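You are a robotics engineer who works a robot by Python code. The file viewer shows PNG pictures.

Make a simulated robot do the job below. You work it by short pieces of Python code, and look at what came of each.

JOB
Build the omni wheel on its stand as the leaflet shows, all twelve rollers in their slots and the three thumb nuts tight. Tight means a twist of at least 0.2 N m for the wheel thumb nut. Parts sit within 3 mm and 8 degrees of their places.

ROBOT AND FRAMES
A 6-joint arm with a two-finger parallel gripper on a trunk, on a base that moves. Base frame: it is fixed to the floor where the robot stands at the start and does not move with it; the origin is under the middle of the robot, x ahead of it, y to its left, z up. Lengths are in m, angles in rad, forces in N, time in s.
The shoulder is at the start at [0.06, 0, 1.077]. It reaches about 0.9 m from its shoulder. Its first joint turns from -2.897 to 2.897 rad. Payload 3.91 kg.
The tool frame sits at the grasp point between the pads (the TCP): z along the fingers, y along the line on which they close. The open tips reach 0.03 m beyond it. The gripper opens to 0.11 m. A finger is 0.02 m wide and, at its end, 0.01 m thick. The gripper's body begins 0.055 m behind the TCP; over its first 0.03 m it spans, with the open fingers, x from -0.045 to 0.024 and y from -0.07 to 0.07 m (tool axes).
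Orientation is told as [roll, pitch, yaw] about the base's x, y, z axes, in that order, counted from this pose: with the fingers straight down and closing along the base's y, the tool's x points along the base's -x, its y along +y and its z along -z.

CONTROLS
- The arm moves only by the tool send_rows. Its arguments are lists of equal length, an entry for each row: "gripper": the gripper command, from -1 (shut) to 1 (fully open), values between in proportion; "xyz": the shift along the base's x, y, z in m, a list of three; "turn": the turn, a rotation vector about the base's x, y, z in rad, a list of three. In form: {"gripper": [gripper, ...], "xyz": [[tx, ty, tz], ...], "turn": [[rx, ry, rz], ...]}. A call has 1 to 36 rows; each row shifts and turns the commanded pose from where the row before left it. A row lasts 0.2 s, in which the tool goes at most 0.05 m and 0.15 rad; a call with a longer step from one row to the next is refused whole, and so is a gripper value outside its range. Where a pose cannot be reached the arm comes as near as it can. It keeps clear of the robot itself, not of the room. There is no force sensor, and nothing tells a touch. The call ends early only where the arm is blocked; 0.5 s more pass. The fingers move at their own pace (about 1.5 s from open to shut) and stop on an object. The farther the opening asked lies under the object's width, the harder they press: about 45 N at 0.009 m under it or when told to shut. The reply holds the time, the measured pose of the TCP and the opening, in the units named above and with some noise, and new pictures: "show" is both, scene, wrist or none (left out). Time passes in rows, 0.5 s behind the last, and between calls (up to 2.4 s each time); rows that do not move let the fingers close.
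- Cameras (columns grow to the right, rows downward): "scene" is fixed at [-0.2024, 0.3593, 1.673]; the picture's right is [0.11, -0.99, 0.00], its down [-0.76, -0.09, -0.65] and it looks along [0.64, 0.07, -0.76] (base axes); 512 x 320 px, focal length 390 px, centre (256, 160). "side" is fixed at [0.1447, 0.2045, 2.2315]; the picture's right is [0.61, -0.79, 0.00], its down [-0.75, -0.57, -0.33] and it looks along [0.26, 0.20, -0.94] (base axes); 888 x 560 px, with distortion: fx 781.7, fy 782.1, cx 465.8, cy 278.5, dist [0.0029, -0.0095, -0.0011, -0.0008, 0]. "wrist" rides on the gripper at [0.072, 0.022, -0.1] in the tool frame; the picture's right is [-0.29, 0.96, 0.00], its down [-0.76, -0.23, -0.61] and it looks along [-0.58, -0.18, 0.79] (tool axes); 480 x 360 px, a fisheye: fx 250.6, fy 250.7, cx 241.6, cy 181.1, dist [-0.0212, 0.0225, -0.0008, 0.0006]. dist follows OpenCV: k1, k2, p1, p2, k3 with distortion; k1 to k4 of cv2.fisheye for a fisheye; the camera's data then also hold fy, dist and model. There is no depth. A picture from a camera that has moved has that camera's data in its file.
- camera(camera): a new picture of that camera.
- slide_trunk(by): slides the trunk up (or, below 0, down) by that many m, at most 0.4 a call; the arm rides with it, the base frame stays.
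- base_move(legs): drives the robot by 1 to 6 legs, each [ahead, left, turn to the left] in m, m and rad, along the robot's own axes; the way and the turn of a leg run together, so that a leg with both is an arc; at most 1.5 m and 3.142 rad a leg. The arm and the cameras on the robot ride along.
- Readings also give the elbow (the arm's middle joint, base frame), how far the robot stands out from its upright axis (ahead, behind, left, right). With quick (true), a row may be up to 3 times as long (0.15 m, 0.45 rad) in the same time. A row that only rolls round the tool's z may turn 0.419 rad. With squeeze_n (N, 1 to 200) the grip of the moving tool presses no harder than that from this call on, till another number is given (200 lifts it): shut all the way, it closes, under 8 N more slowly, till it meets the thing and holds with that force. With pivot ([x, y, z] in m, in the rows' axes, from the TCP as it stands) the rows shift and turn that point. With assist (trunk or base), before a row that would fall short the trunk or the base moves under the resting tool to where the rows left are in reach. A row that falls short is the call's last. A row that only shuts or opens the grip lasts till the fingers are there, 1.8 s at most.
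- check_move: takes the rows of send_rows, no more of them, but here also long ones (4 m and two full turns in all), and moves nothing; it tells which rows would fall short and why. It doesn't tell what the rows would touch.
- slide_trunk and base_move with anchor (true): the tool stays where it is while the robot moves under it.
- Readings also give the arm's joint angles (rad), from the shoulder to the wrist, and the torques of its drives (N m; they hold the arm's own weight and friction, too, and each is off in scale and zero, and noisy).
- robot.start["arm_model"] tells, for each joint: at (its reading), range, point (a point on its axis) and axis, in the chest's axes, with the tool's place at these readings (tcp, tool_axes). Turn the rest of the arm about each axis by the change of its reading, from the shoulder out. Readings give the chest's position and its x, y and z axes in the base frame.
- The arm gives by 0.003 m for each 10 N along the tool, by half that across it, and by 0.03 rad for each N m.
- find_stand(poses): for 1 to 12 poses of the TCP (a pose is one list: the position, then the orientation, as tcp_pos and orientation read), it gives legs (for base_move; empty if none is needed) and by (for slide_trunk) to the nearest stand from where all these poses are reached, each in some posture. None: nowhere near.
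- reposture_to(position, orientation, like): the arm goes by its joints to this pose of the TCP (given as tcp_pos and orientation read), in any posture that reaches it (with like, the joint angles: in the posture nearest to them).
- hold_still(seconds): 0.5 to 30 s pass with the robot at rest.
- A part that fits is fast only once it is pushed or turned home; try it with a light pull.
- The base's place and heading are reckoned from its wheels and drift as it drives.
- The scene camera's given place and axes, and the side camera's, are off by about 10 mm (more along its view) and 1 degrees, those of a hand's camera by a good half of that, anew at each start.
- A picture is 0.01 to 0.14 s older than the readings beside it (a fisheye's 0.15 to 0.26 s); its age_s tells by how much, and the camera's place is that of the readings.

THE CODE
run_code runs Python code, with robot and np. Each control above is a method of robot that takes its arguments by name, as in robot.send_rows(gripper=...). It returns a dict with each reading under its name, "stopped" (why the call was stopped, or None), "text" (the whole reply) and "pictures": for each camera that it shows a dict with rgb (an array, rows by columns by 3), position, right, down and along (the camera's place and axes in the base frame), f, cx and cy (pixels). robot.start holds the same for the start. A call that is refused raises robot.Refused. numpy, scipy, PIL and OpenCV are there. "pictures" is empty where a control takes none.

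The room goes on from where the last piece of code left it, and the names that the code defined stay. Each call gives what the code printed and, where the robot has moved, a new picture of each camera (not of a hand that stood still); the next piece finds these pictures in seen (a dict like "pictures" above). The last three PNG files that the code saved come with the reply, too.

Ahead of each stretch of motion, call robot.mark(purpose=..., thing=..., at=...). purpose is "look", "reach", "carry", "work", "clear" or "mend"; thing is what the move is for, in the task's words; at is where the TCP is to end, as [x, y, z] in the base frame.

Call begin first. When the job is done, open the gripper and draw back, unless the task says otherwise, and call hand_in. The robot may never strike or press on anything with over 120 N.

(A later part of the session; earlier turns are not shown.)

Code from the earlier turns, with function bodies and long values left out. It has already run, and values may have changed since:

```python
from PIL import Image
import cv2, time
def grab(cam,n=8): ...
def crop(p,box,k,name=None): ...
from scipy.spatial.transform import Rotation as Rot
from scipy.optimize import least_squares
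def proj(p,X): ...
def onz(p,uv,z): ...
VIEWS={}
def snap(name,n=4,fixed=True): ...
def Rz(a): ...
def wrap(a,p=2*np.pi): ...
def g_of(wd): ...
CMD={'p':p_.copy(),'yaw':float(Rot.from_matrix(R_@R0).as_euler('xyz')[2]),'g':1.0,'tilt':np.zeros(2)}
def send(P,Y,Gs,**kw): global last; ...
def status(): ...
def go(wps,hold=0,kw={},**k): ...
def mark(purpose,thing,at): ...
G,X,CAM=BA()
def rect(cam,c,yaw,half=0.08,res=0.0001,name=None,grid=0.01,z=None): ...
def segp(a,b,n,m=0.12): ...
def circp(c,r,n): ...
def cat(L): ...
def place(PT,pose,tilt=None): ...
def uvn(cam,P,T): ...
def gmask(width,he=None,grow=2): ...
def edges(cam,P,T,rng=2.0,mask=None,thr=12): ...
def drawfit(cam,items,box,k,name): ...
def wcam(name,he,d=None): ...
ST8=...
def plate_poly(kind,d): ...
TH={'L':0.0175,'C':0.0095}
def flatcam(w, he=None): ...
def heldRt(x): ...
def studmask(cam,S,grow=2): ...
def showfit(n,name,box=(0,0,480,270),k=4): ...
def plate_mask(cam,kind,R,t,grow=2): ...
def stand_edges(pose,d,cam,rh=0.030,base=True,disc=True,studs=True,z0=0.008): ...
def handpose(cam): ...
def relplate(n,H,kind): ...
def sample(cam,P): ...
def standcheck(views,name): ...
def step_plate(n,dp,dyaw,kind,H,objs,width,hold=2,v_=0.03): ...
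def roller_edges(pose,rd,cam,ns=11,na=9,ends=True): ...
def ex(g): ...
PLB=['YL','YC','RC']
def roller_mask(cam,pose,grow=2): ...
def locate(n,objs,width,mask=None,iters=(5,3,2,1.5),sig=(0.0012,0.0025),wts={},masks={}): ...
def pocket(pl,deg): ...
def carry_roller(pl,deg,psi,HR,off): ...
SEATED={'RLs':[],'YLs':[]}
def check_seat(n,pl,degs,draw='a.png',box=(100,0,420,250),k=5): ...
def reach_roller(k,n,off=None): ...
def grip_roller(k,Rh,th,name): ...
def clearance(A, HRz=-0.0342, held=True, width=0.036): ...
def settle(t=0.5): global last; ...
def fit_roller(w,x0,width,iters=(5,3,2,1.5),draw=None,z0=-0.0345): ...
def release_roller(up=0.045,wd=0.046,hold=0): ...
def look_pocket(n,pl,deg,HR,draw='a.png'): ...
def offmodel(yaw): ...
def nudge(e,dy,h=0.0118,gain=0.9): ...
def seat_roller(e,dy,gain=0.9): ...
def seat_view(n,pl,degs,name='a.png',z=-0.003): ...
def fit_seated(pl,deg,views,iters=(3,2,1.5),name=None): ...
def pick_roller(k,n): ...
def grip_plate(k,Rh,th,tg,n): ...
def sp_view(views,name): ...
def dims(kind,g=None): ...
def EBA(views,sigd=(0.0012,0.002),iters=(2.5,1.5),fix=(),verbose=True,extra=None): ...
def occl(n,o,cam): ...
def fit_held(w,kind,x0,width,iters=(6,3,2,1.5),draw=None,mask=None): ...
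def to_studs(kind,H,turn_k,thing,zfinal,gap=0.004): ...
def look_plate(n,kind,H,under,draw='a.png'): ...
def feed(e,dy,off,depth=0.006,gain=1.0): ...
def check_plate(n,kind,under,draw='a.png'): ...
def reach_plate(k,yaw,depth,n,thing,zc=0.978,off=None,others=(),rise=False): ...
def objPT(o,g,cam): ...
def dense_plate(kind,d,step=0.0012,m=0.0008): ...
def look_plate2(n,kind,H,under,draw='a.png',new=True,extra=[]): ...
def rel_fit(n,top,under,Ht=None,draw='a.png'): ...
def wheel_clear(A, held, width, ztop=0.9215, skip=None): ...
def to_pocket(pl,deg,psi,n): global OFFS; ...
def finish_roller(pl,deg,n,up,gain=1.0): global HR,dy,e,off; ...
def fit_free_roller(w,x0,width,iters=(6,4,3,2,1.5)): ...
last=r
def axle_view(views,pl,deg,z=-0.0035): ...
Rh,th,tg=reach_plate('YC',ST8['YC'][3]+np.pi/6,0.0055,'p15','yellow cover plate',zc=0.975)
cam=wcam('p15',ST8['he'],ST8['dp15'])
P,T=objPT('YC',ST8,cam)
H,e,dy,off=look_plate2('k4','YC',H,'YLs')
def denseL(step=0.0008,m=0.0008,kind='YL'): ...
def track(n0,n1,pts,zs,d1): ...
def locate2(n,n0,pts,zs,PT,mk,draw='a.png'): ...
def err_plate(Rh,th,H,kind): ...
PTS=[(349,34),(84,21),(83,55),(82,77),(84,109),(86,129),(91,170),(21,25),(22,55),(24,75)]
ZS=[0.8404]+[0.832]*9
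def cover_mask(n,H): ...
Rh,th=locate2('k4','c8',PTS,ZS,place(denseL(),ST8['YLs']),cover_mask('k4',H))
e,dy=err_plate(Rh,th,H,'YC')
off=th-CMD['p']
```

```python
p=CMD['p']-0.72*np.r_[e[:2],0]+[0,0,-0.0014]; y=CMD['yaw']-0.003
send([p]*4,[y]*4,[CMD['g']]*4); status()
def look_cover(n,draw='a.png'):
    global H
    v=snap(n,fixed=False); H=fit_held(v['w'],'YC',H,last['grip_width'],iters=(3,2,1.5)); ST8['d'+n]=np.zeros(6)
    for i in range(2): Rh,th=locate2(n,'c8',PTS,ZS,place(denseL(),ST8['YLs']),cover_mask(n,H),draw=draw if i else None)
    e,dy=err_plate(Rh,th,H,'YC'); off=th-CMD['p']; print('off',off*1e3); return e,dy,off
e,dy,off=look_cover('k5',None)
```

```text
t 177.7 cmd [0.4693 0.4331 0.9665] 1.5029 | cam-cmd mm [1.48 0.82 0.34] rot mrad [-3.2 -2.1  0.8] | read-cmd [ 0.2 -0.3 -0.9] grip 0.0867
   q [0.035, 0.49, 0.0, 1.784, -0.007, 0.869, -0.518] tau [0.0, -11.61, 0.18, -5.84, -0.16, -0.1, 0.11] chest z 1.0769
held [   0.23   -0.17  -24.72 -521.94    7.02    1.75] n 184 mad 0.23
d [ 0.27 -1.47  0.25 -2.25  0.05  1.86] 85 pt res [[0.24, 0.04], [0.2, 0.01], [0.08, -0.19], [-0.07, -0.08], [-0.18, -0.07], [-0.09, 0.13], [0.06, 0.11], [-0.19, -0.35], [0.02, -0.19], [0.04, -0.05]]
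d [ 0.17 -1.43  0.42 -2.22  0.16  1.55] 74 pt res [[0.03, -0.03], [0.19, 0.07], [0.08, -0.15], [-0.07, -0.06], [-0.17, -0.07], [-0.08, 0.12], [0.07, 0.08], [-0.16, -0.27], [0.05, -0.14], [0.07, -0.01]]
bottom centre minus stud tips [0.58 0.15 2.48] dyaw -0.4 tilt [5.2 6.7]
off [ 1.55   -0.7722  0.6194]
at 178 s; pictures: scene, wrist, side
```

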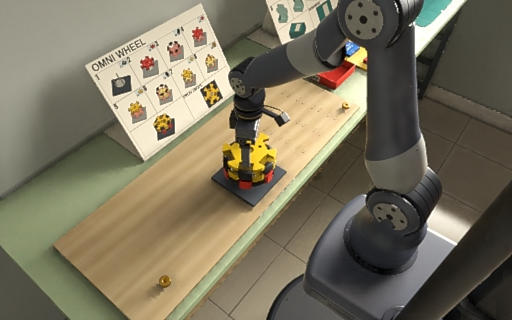

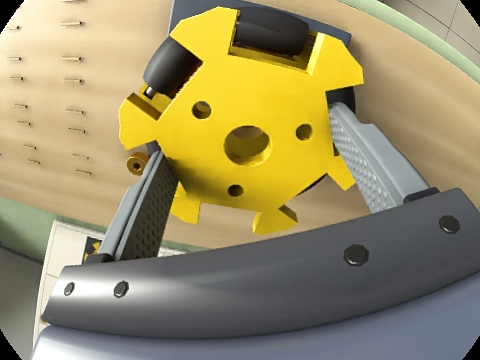

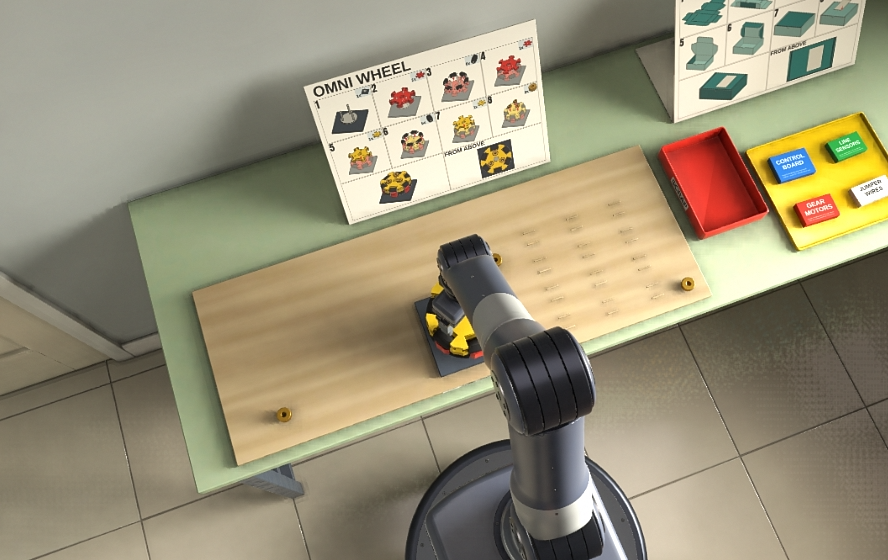

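```python
e[:2]=[0.0003,0]; lag,dt=feed(e,0.002,off,depth=0.0095)
assert lag<0.003
e,dy,off=look_cover('k6')
```

```text
t 178.9 cmd [0.469  0.4331 0.9545] 1.5013 | cam-cmd mm [ 0.17  0.78 -0.05] rot mrad [-1.3 -5.8  4.9] | read-cmd [-0.9 -1.9  0.7] grip 0.0867
   q [0.031, 0.511, 0.0, 1.799, -0.009, 0.829, -0.515] tau [-0.45, -10.97, -0.02, -4.4, 0.04, 0.34, 0.05] chest z 1.077
short by about -0.3 mm dtau [-0.45  0.64 -0.2   1.44  0.2   0.44 -0.06]
held [   0.24   -0.14  -24.7  -522.11    6.21    1.32] n 182 mad 0.22
d [ 0.58 -2.02  4.55 -2.59  1.71 -2.64] 16 pt res [[0.6, -0.45], [0.03, -0.06], [-0.0, -0.09], [0.21, 0.0], [-0.06, -0.18], [-0.18, -0.12], [0.7, 0.17], [-0.77, -0.6], [-0.04, -0.01], [0.09, 0.04]]
d [ 0.37 -2.04  4.47 -2.84  1.11 -2.18] 12 pt res [[0.59, -0.28], [0.01, -0.02], [-0.03, -0.05], [0.17, 0.03], [-0.1, -0.17], [-0.22, -0.12], [0.63, 0.16], [-0.75, -0.61], [-0.03, -0.03], [0.1, 0.01]]
bottom centre minus stud tips [-0.63 -0.55 -5.87] dyaw -1.7 tilt [1.6 5. ]
off [ 0.5785 -1.5476  4.22  ]
at 179 s; pictures: scene, wrist, side, a.png
```

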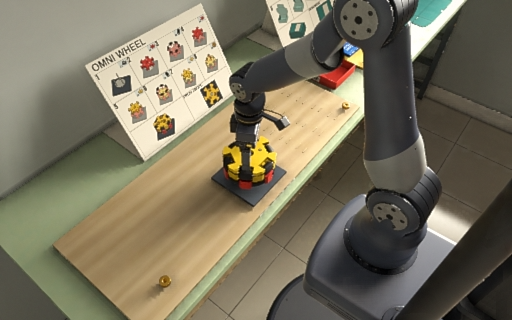

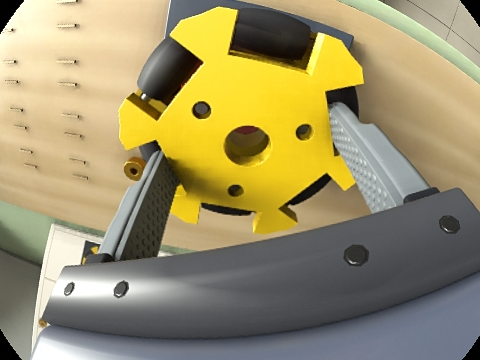

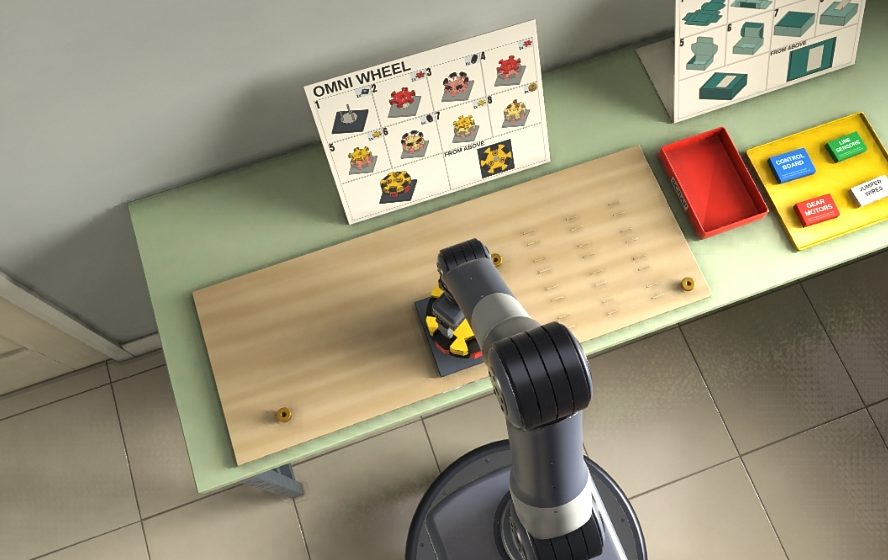

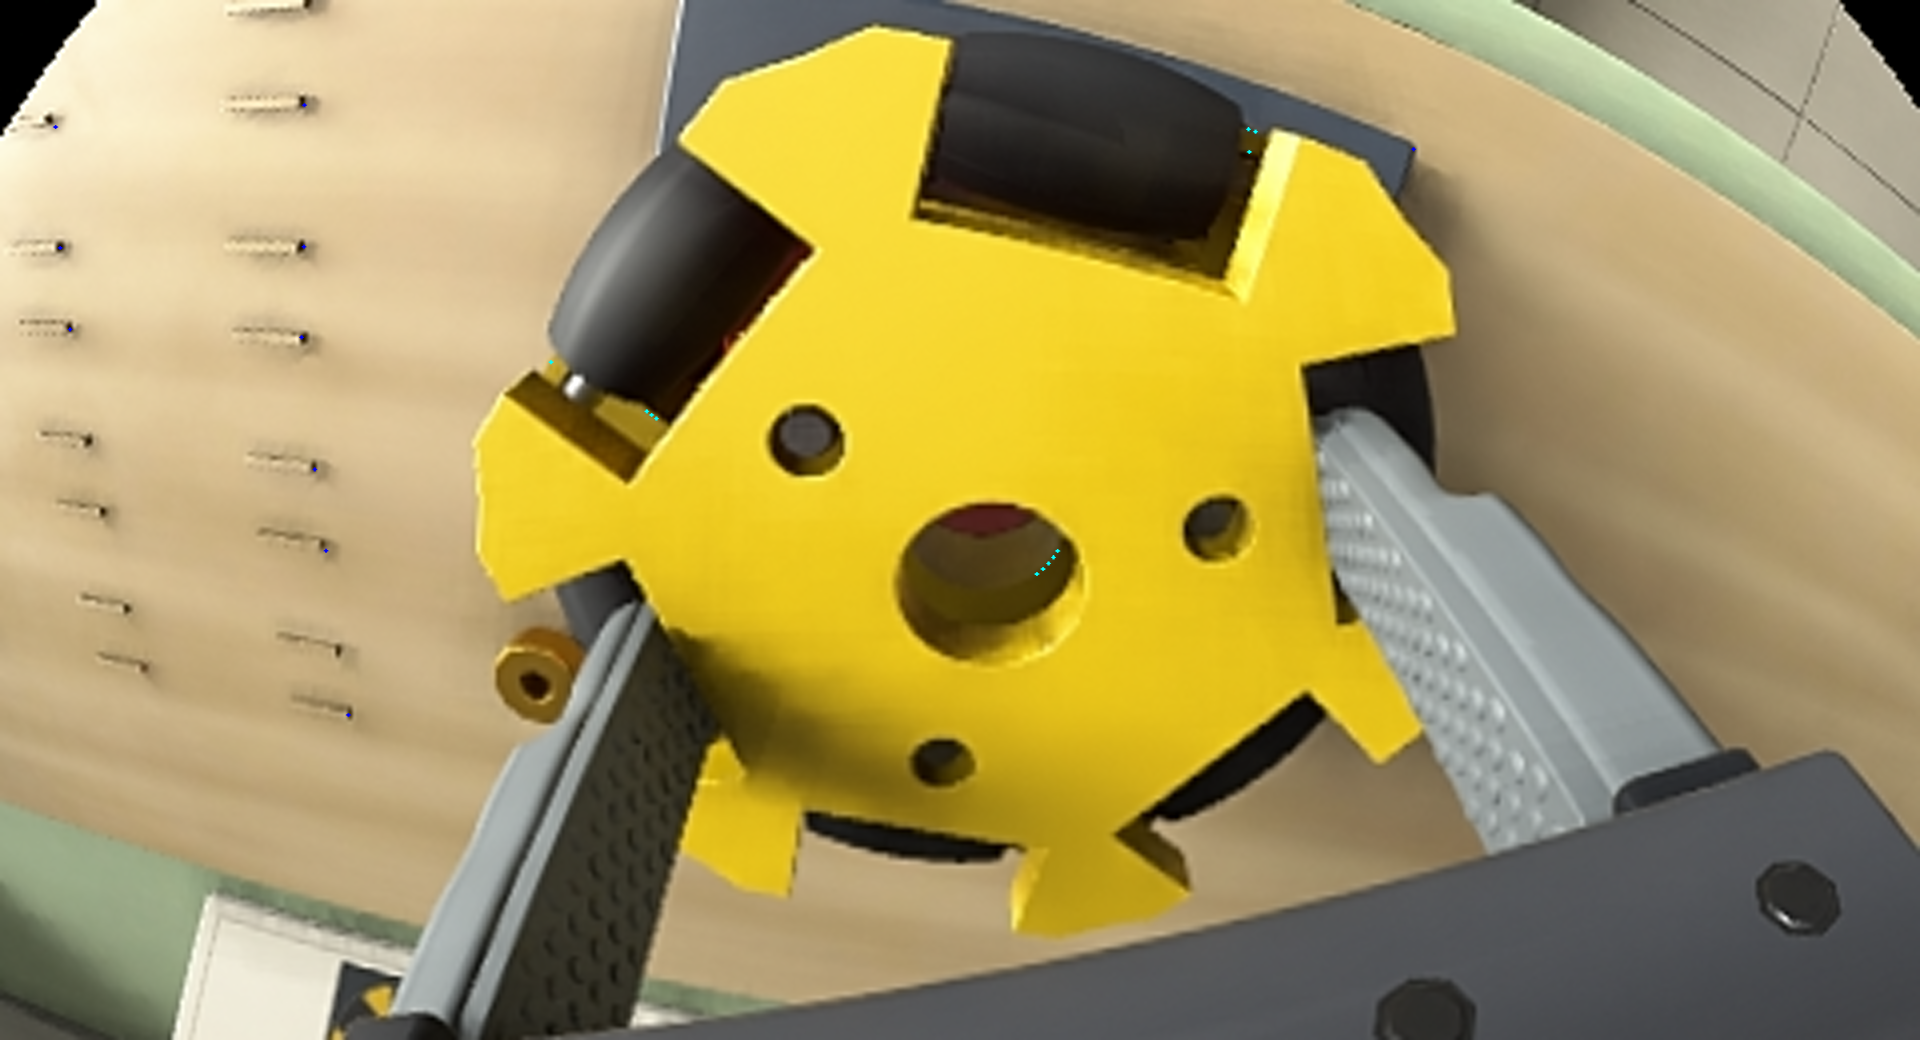

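```python
p=CMD['p']+[0.0006,0.0006,0]; y=CMD['yaw']; t0=np.array(last['joint torques'])
P=[p+[0,0,-d] for d in(0.0003,0.0015,0.003,0.0048,0.0048,0.0048)]
send(P,[y]*6,[CMD['g']]*6); status(); print('dtau',(np.array(last['joint torques'])-t0).round(2))
v=snap('k7',fixed=False); H=fit_held(v['w'],'YC',H,last['grip_width'],iters=(3,2,1.5))
hm=plate_mask(flatcam(v['w']),'YC',*heldRt(H))*0
Rh,th=locate('k7',['SP'],last['grip_width'],iters=(4,3,2,1.5)); e,dy=err_plate(Rh,th,H,'YC')
cam=wcam('k7',ST8['he'],ST8['dk7']); drawfit(cam,[(proj(cam,objPT('SP',ST8,cam)[0]),[False]*60)],(100,0,400,250),5,'a.png')
```

```text
t 180.1 cmd [0.4696 0.4337 0.9497] 1.5013 | cam-cmd mm [ 0.49 -0.77  1.4 ] rot mrad [-1.7  2.4  4.5] | read-cmd [-0.4 -2.4  2.1] grip 0.0867
   q [0.037, 0.522, 0.0, 1.798, 0.002, 0.826, -0.527] tau [-0.05, -9.62, 0.15, -4.31, -0.28, 0.01, 0.07] chest z 1.077
dtau [ 0.4   1.35  0.17  0.09 -0.32 -0.33  0.02]
held [   0.25   -0.11  -24.67 -521.82    7.07    1.52] n 181 mad 0.26
locate k7 [-0.07 -1.03  0.43  0.3  -0.33 -0.74] n [55] mad 0.31 hand-cmd [ 0.49 -1.79  1.85]
bottom centre minus stud tips [ -0.38  -0.1  -13.02] dyaw -0.4 tilt [9.2 2.4]
at 180 s; pictures: scene, wrist, side, a.png
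```

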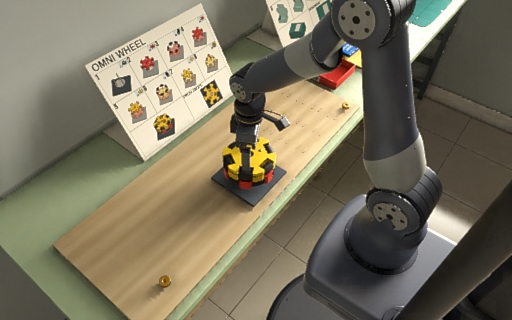

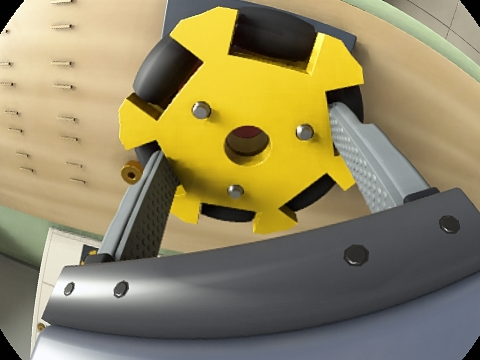

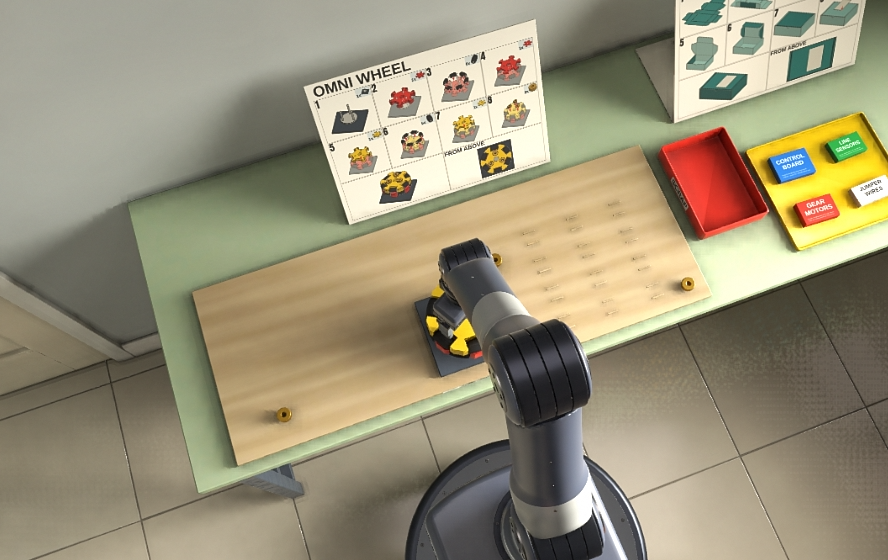

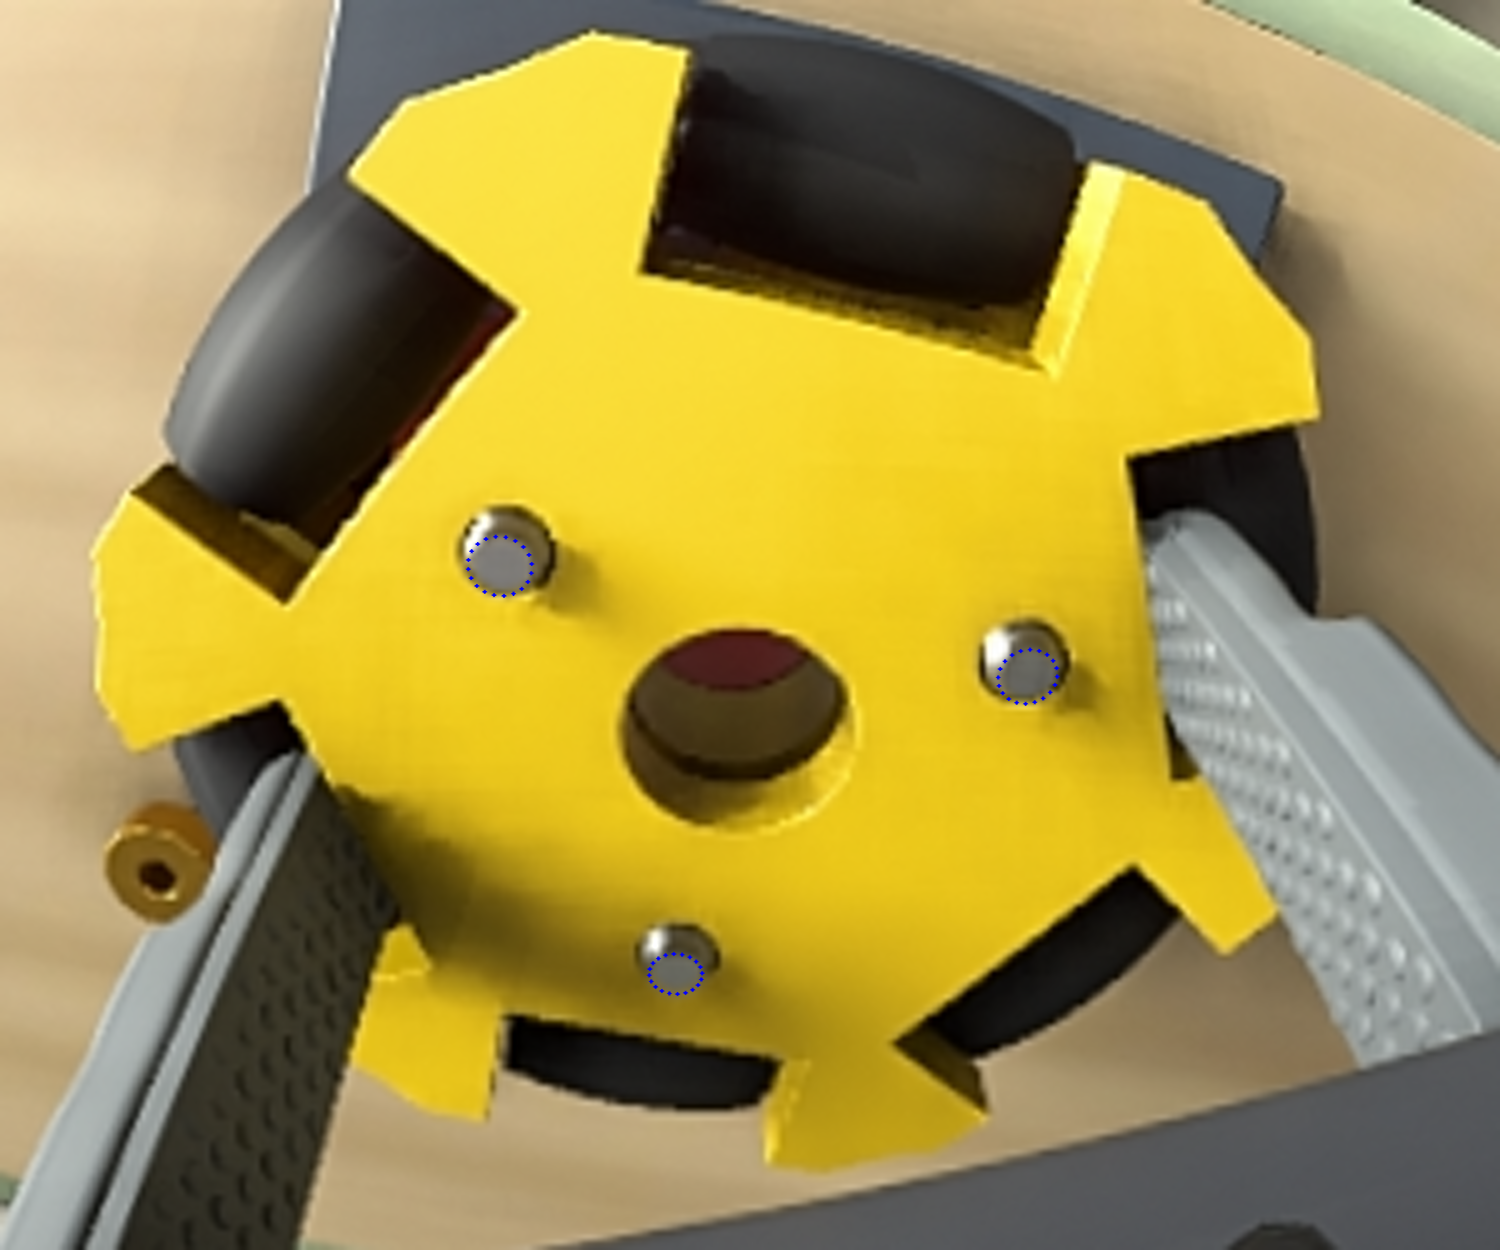

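```python
p=CMD['p'].copy(); y=CMD['yaw']
mark('clear','yellow cover plate',p+[0,0,0.026])
send([p],[y],[g_of(0.096)])
go([(p+[0,0,0.026],y,CMD['g'])],v=0.12,hold=2)
PLB[:]=[]
ST8['YCs']=check_plate('c15','YC','YLs')
print(ST8['YCs'])
```

```text
t 181.7 cmd [0.4696 0.4337 0.9757] 1.5013 | cam-cmd mm [-0.8  -0.99 -0.31] rot mrad [-2.9  3.3  4.4] | read-cmd [-1.2 -1.8  1.4] grip 0.096
   q [0.035, 0.468, 0.0, 1.778, 0.002, 0.897, -0.524] tau [-0.38, -10.31, 0.39, -5.95, -0.2, -0.01, 0.09] chest z 1.0769
locate c15 [ 0.23 -0.96  0.59  0.34 -0.17 -1.39] n [57] mad 0.40 hand-cmd [-0.48 -1.95  0.3 ]
held [   0.66   -1.03  -53.7  -524.12    1.01   -1.16] n 164 mad 0.2
YC top centre minus lower top [-0.67 -0.17  9.92] tilt [4.1 1.3] dyaw -3.4
[0.47   0.4322 0.9223 0.9802]
at 182 s; pictures: scene, wrist, side, a.png
```

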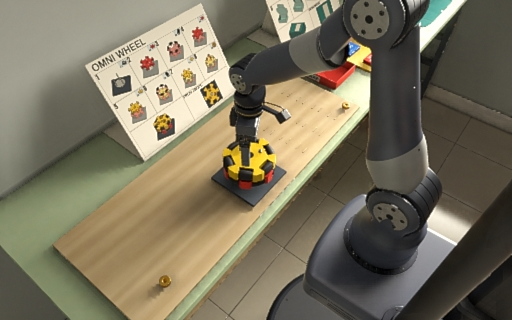

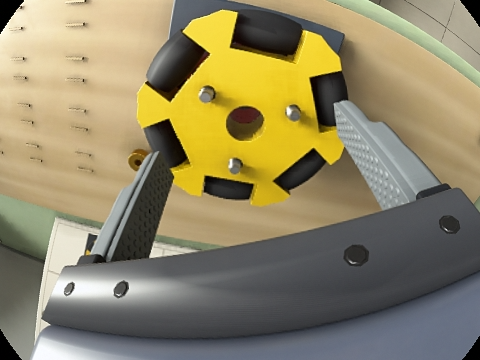

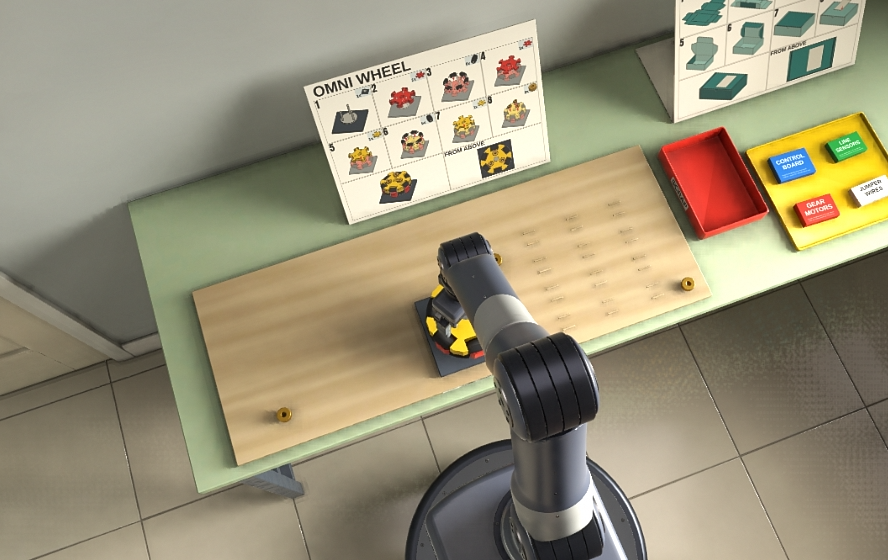

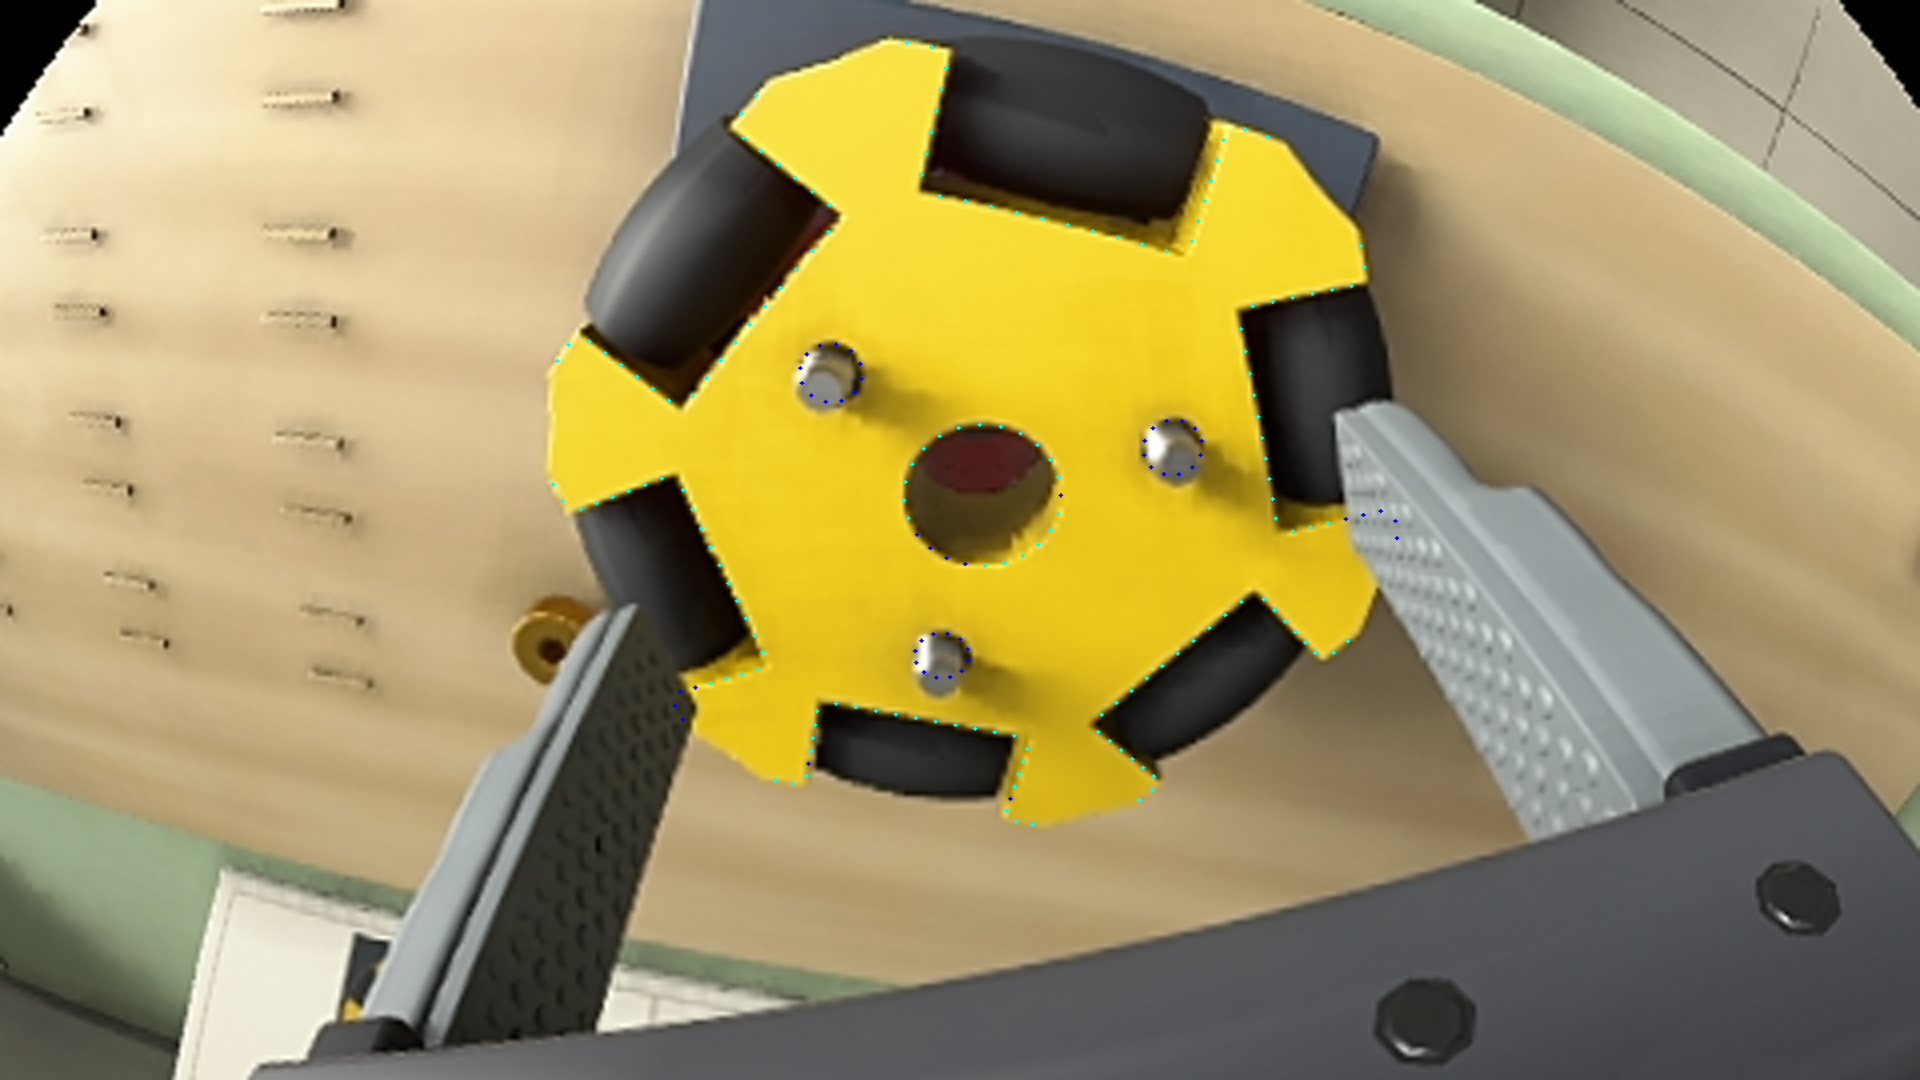

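```python
s=grab('side',6); crop(s,(440,30,560,190),8,'a.png')
crop(VIEWS['x13b']['w'],(130,105,190,165),14,'b.png')
print(list(VIEWS.keys()))
```

```text
['v1', 'v0', 'v2', 'v3', 'v4', 'v5', 'v6', 'v7', 'v8', 'v9', 'v10', 'v11', 'v12', 'v13', 'p1', 'g1', 'h1', 's1', 'c1', 'p2', 'g2', 'h2', 'h2b', 'h2c', 'h2d', 'h2e', 'g3', 'h3', 'h3b', 'ch3', 'g4', 'h4', 'ch4', 'g5', 'h5', 'h5b', 'h5c', 'ch5', 'g6', 'h6', 'ch6', 'p7', 'g7', 'k1', 'k1b', 'c7', 'm1', 'm2', 'p8', 'g8', 'k2', 'k3', 'c8', 'g9', 'h9', 'h9b', 'ch9', 'g10', 'h10', 'h10b', 'ch10', 'g11', 'h11', 'h11b', 'ch11', 'g12', 'h12', 'ch12', 'x13', 'x13b', 'g13', 'h13', 'ch13', 'x14', 'g14', 'h14', 'h14a', 'ch14', 'p15', 'g15', 'k4', 'k5', 'k6', 'k7', 'c15']
at 182 s; pictures: a.png, b.png
```

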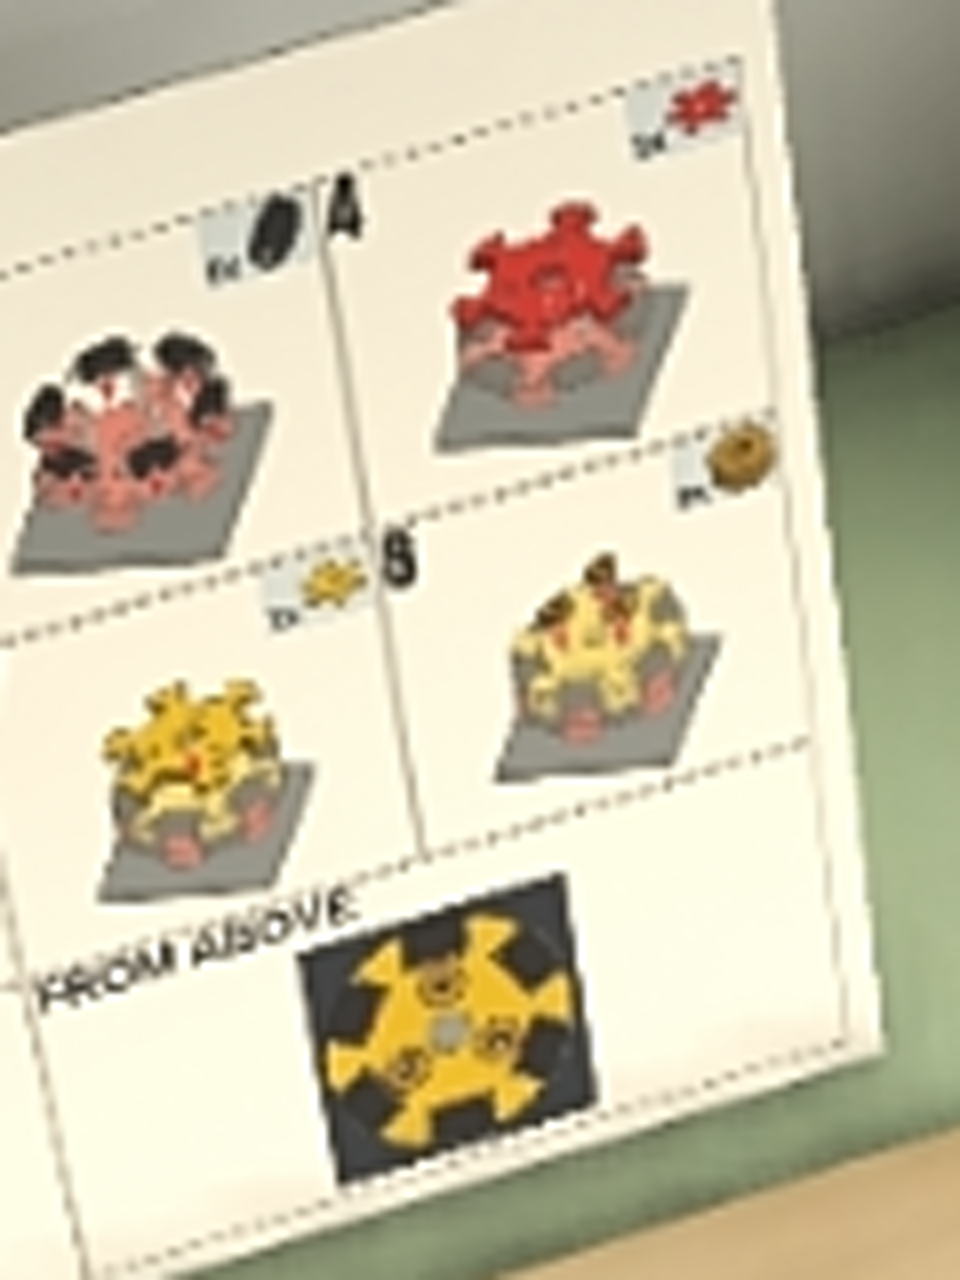

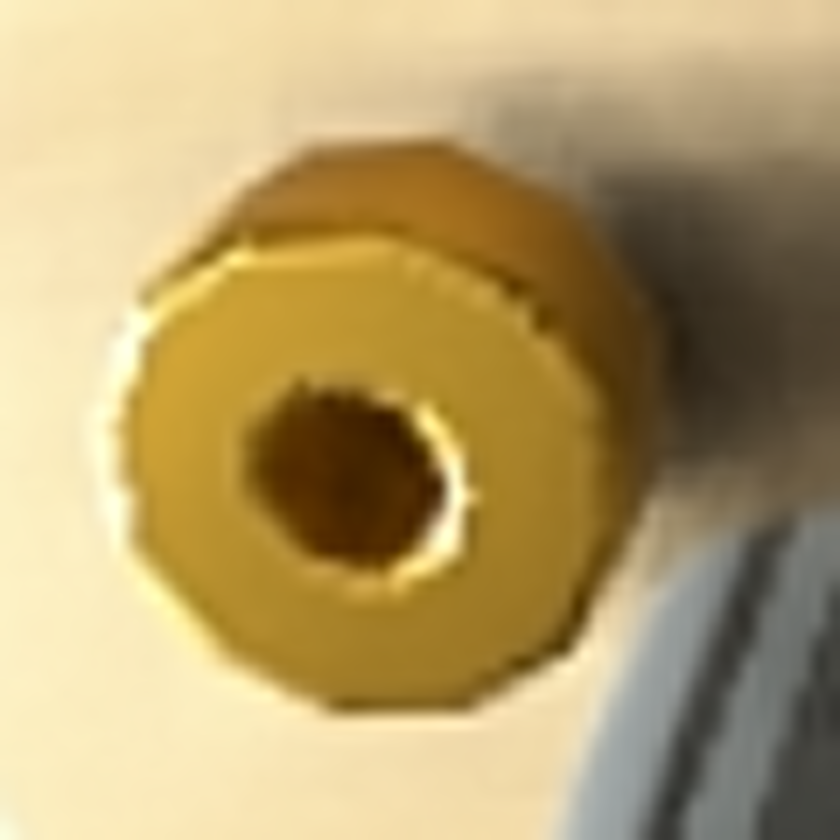

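```python
from scipy.spatial import ConvexHull
def nut_verts(x,nd):
    # x: centre of the bottom face, yaw of a corner, optional tilt; nd: corner radius, height, chamfer
    Rv,h,c=nd[:3]; a=x[3]+np.arange(12)*np.pi/6; ring=np.stack([np.cos(a),np.sin(a),0*a],1)
    V=np.vstack([ring*r+[0,0,z] for r,z in((Rv-c,0),(Rv,c),(Rv,h-c),(Rv-c,h))])
    if len(x)>4: V=V@Rot.from_rotvec(np.r_[x[4:6],0]).as_matrix().T
    return V+x[:3]
def nut_sil(x,nd,cam):
    V=nut_verts(x,nd); u=proj(cam,V); hv=ConvexHull(u).vertices; out=[]
    for i,j in zip(hv,np.roll(hv,-1)):
        l=np.linalg.norm(u[i]-u[j]); n=int(l/1.3)
        out+=[(i,j,f) for f in (np.arange(n)+0.5)/max(n,1)]
    return np.array(out)
def nut_PT(x,nd,S):
    V=nut_verts(x,nd); i=S[:,0].astype(int); j=S[:,1].astype(int); T=V[j]-V[i]; return V[i]+S[:,2:]*T,T/np.linalg.norm(T,axis=1)[:,None]
def fit_nut(cams,masks,x0,nd,free_nd=False,sz=0.0003,iters=(5,3,2,1.5),draw=None,k=12,verbose=True,stilt=None):
    x=np.array(x0,float); nd=np.array(nd,float); x0=x.copy(); nd0=nd.copy(); nx=len(x)
    for rng in iters:
        ms=[]
        for cam,mk in zip(cams,masks):
            S=nut_sil(x,nd,cam); P,T=nut_PT(x,nd,S); e,nn,ok=edges(cam,P,T,rng,mk,thr=8); ms.append((cam,S,e,nn,ok))
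        def res(p):
            rr=np.concatenate([((proj(cam,nut_PT(p[:nx],p[nx:],S)[0])-e)*nn).sum(1)[ok]/0.3/max(1,rng/2) for cam,S,e,nn,ok in ms])
            return np.r_[np.sign(rr)*np.sqrt(np.log1p(rr**2)),(p[2]-x0[2])/sz,(p[3]-x0[3])/0.5,(p[4:nx]-x0[4:])/(stilt or 1),(p[nx:]-nd0)/(np.array([0.003,0.003,0.0003]) if free_nd else 1e-6)]
        sol=least_squares(res,np.r_[x,nd],x_scale=0.001); x=sol.x[:nx]; nd=sol.x[nx:]
    n=sum(m[4].sum() for m in ms); cost=2*sol.cost/max(n,1)
    if verbose: print('nut',(x*1e3).round(2),'nd',(nd*1e3).round(2),'n',n,'cost %.2f'%cost)
    if draw:
        ims=[]
        for cam,S,e,nn,ok in ms:
            u=proj(cam,x[:3]+[0,0,nd[1]/2])[0].round().astype(int); a=int(np.clip(u[0]-35,0,cam['rgb'].shape[1]-70)); b=int(np.clip(u[1]-35,0,cam['rgb'].shape[0]-70))
            hole=proj(cam,circp(x[:3]+[0,0,nd[1]],0.0045,24)[0])
            drawfit(cam,[(proj(cam,nut_PT(x,nd,S)[0]),ok),(hole,[False]*24)],(a,b,a+70,b+70),k,'t.png'); ims.append(np.array(Image.open('t.png')))
        Image.fromarray(np.hstack(ims)).save(draw)
    return x,nd,cost
c0=flatcam(VIEWS['x13b']['w']); zb=-0.04894-0.0123
p=onz(c0,np.array([[155.,139.]]),zb+0.014)[0]; print(p)
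best=None
for y0 in(0,0.17,0.35):
    r=fit_nut([c0],[gmask(0.0545)],np.r_[p[:2],zb,y0],[0.0125,0.014,0.0008],True)
    if best is None or r[2]<best[2]: best=r
r=fit_nut([c0],[gmask(0.0545)],best[0],best[1],True,iters=(2,1.5),draw='a.png')
```

```text
[-0.0104 -0.0565 -0.0472]
nut [ -9.09 -57.6  -61.24 -66.38] nd [12.59 12.39  0.83] n 88 cost 0.70
nut [ -9.09 -58.01 -61.24 -29.17] nd [12.97 11.46  0.85] n 90 cost 0.79
nut [ -9.09 -57.6  -61.24 456.75] nd [12.59 12.4   0.83] n 88 cost 0.70
nut [ -9.09 -57.61 -61.24 -66.34] nd [12.59 12.37  0.83] n 88 cost 0.70
at 182 s; pictures: t.png, a.png
```

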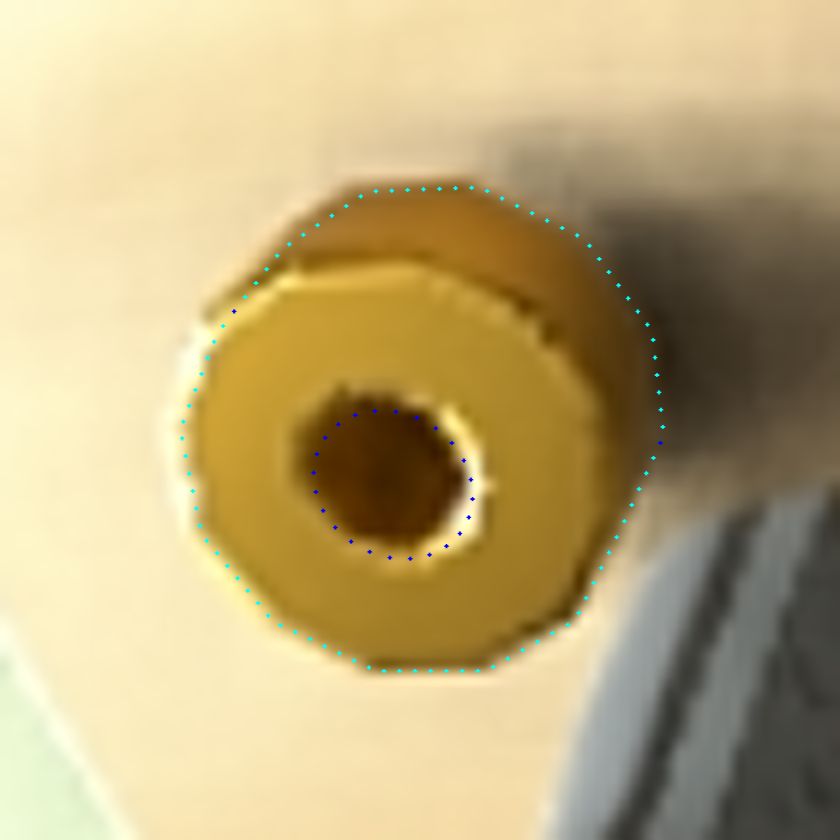

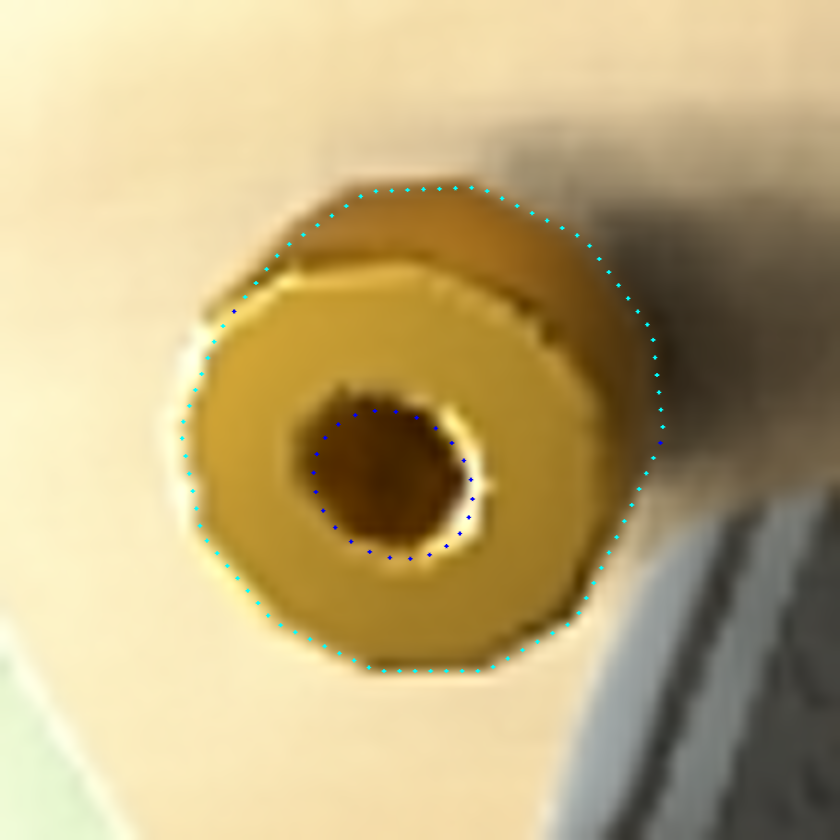

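```python
def vis(n,p,r=0.016):
    if 'd'+n not in ST8: return 0
    cam=wcam(n,ST8['he'],ST8['d'+n]); P=circp(p,r,12)[0]
    if ((P-cam['position'])@cam['along']).min()<0.02: return 0
    u=proj(cam,P).round().astype(int)
    if (u<4).any() or (u[:,0]>475).any() or (u[:,1]>355).any(): return 0
    mk=gmask(VIEWS[n]['read']['grip_width'],ST8['he']); 
    return (mk[u[:,1],u[:,0]]==0).mean()*np.ptp(u[:,0])
N0={'N1':[0.148,0.591,0.837],'N2':[0.608,0.462,0.837],'N3':[0.786,0.143,0.837]}
for k,p in N0.items():
    L=sorted([(round(vis(n,np.array(p)),1),n) for n in VIEWS],reverse=True)[:14]; print(k,L)
    ims=[]
    for s_,n in L[:10]:
        cam=wcam(n,ST8['he'],ST8['d'+n]); im=rect(cam,np.r_[p[:2],0.842],0.0,half=0.025,res=0.00027,grid=0.01); cv2.putText(im,n,(2,12),0,0.45,(255,0,0)); ims.append(im)
    N0[k]=(p,np.hstack(ims))
Image.fromarray(np.vstack([N0[k][1] for k in N0])).save('a.png')
```

```text
N1 [(0, 'x14'), (0, 'x13b'), (0, 'x13'), (0, 'v9'), (0, 'v8'), (0, 'v7'), (0, 'v6'), (0, 'v5'), (0, 'v4'), (0, 'v3'), (0, 'v2'), (0, 'v13'), (0, 'v12'), (0, 'v11')]
Traceback (most recent call last):
  File "code107", line 14, in <module>
    cam=wcam(n,ST8['he'],ST8['d'+n]); im=rect(cam,np.r_[p[:2],0.842],0.0,half=0.025,res=0.00027,grid=0.01); cv2.putText(im,n,(2,12),0,0.45,(255,0,0)); ims.append(im)
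                         ~~~^^^^^^^
KeyError: 'dx14'
at 182 s; pictures: none, as the robot has not moved
```

```python
N0={'N1':[0.148,0.591,0.837],'N2':[0.608,0.462,0.837],'N3':[0.786,0.143,0.837]}
rows=[]
for k in('N2','N3'):
    p=N0[k]; L=sorted([(round(vis(n,np.array(p)),1),n) for n in VIEWS],reverse=True)[:14]; L=[l for l in L if l[0]>0]; print(k,L)
    ims=[]
    for s_,n in L[:10]:
        cam=wcam(n,ST8['he'],ST8['d'+n]); im=rect(cam,np.r_[p[:2],0.842],0.0,half=0.025,res=0.00027,grid=0.01); cv2.putText(im,n,(2,12),0,0.45,(255,0,0)); ims.append(im)
    ims+=[ims[0]*0]*(10-len(ims)); rows.append(np.hstack(ims))
Image.fromarray(np.vstack(rows)).save('a.png')
# side camera: homography of the board plane from mapped rollers and plates (first picture after the drive)
print([n for n in VIEWS if 's' in VIEWS[n]])
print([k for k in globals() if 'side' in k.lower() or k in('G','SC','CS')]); print(G.keys())
```

```text
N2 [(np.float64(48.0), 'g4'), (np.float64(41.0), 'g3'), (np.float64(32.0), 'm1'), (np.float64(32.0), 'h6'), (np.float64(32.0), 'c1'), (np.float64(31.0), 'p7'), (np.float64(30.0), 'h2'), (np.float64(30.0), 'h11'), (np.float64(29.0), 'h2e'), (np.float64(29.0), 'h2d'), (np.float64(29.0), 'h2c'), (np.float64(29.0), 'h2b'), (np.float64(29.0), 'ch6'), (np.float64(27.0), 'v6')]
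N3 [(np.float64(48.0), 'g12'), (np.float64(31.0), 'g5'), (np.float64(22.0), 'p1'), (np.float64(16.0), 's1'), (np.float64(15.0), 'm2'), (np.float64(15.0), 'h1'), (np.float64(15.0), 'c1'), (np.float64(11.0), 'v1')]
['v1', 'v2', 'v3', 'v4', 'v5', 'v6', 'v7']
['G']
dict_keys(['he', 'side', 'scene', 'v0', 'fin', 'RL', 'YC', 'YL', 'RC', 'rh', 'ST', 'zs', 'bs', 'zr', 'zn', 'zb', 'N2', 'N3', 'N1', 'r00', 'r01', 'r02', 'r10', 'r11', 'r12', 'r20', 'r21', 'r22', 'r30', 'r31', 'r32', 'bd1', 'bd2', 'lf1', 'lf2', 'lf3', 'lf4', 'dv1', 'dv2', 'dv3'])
at 182 s; pictures: a.png
```

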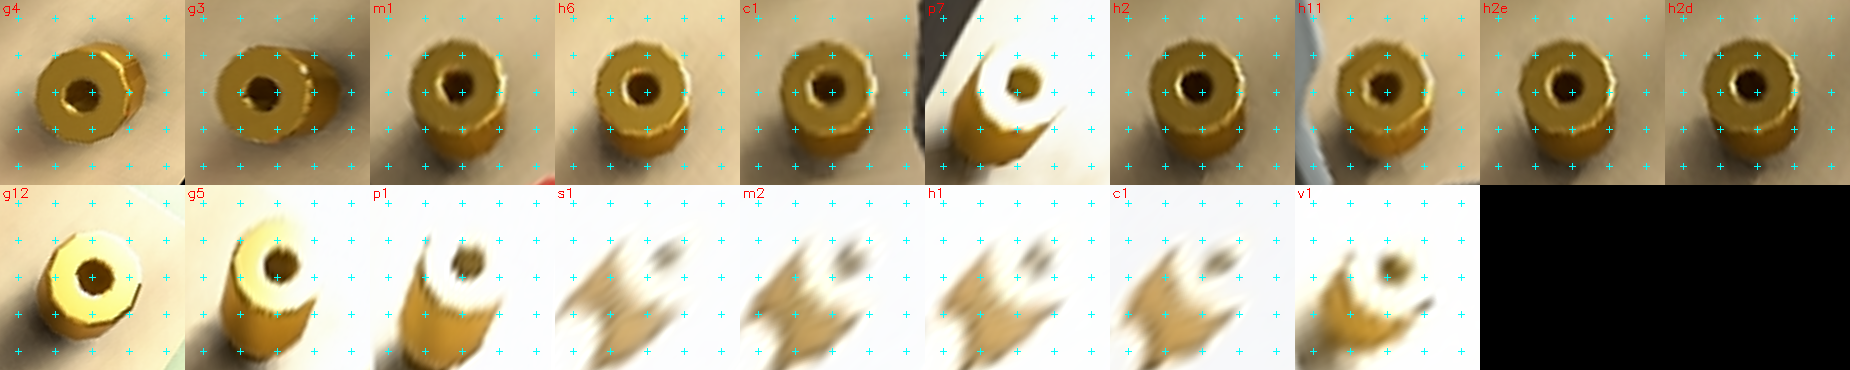

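```python
def cm(ns): return [wcam(n,ST8['he'],ST8['d'+n]) for n in ns],[gmask(VIEWS[n]['read']['grip_width'],ST8['he']) for n in ns]
cs,ms=cm(['g4','g3','m1','h6','c1','h11','ch10'])
rs=[fit_nut(cs,ms,[0.608,0.4635,0.8301,y0],[0.013,0.0135,0.0008],True,sz=0.0005) for y0 in(0,0.17,0.35)]
b=min(rs,key=lambda r:r[2]); xN2,nd,_=fit_nut(cs[:5],ms[:5],b[0],b[1],True,iters=(2,1.5),draw='a.png',k=5,sz=0.0005)
print(nd)
cs,ms=cm(['g12','g5'])
rs=[fit_nut(cs,ms,[0.786,0.1425,0.8301,y0],nd,False,sz=0.0005) for y0 in(0,0.17,0.35)]
b=min(rs,key=lambda r:r[2]); xN3,_,_=fit_nut(cs,ms,b[0],nd,False,iters=(2,1.5),draw='b.png',k=6,sz=0.0005)
print(G['N1'],G['N2'],G['N3'],G['YL'],G['RL'],G['YC'],G['zn'])
```

```text
nut [607.57 463.52 832.79  67.01] nd [12.85 13.05  1.97] n 471 cost 0.81
nut [607.56 463.5  832.79 106.18] nd [12.83 13.09  1.96] n 471 cost 0.77
nut [607.53 463.5  832.59 256.37] nd [12.64 13.36  1.78] n 474 cost 0.93
nut [607.57 463.47 832.82  98.06] nd [12.91 13.18  2.16] n 365 cost 0.62
[0.0129 0.0132 0.0022]
nut [ 784.03  143.9   834.13 -106.42] nd [12.91 13.18  2.16] n 160 cost 1.02
nut [784.3  143.88 833.86 273.47] nd [12.91 13.18  2.16] n 163 cost 1.33
nut [784.03 143.9  834.13 416.27] nd [12.91 13.18  2.16] n 160 cost 1.02
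nut [783.89 144.   834.4  418.59] nd [12.91 13.18  2.16] n 162 cost 0.59
[0.1478 0.5913] [0.609  0.4613] [0.7863 0.1414] [0.3241 0.5263 0.8462 0.2201] [0.1977 0.711  0.8462 0.9807] [0.3645 0.6935 0.8381 1.5043] [0.8437]
at 182 s; pictures: a.png, t.png, b.png
```

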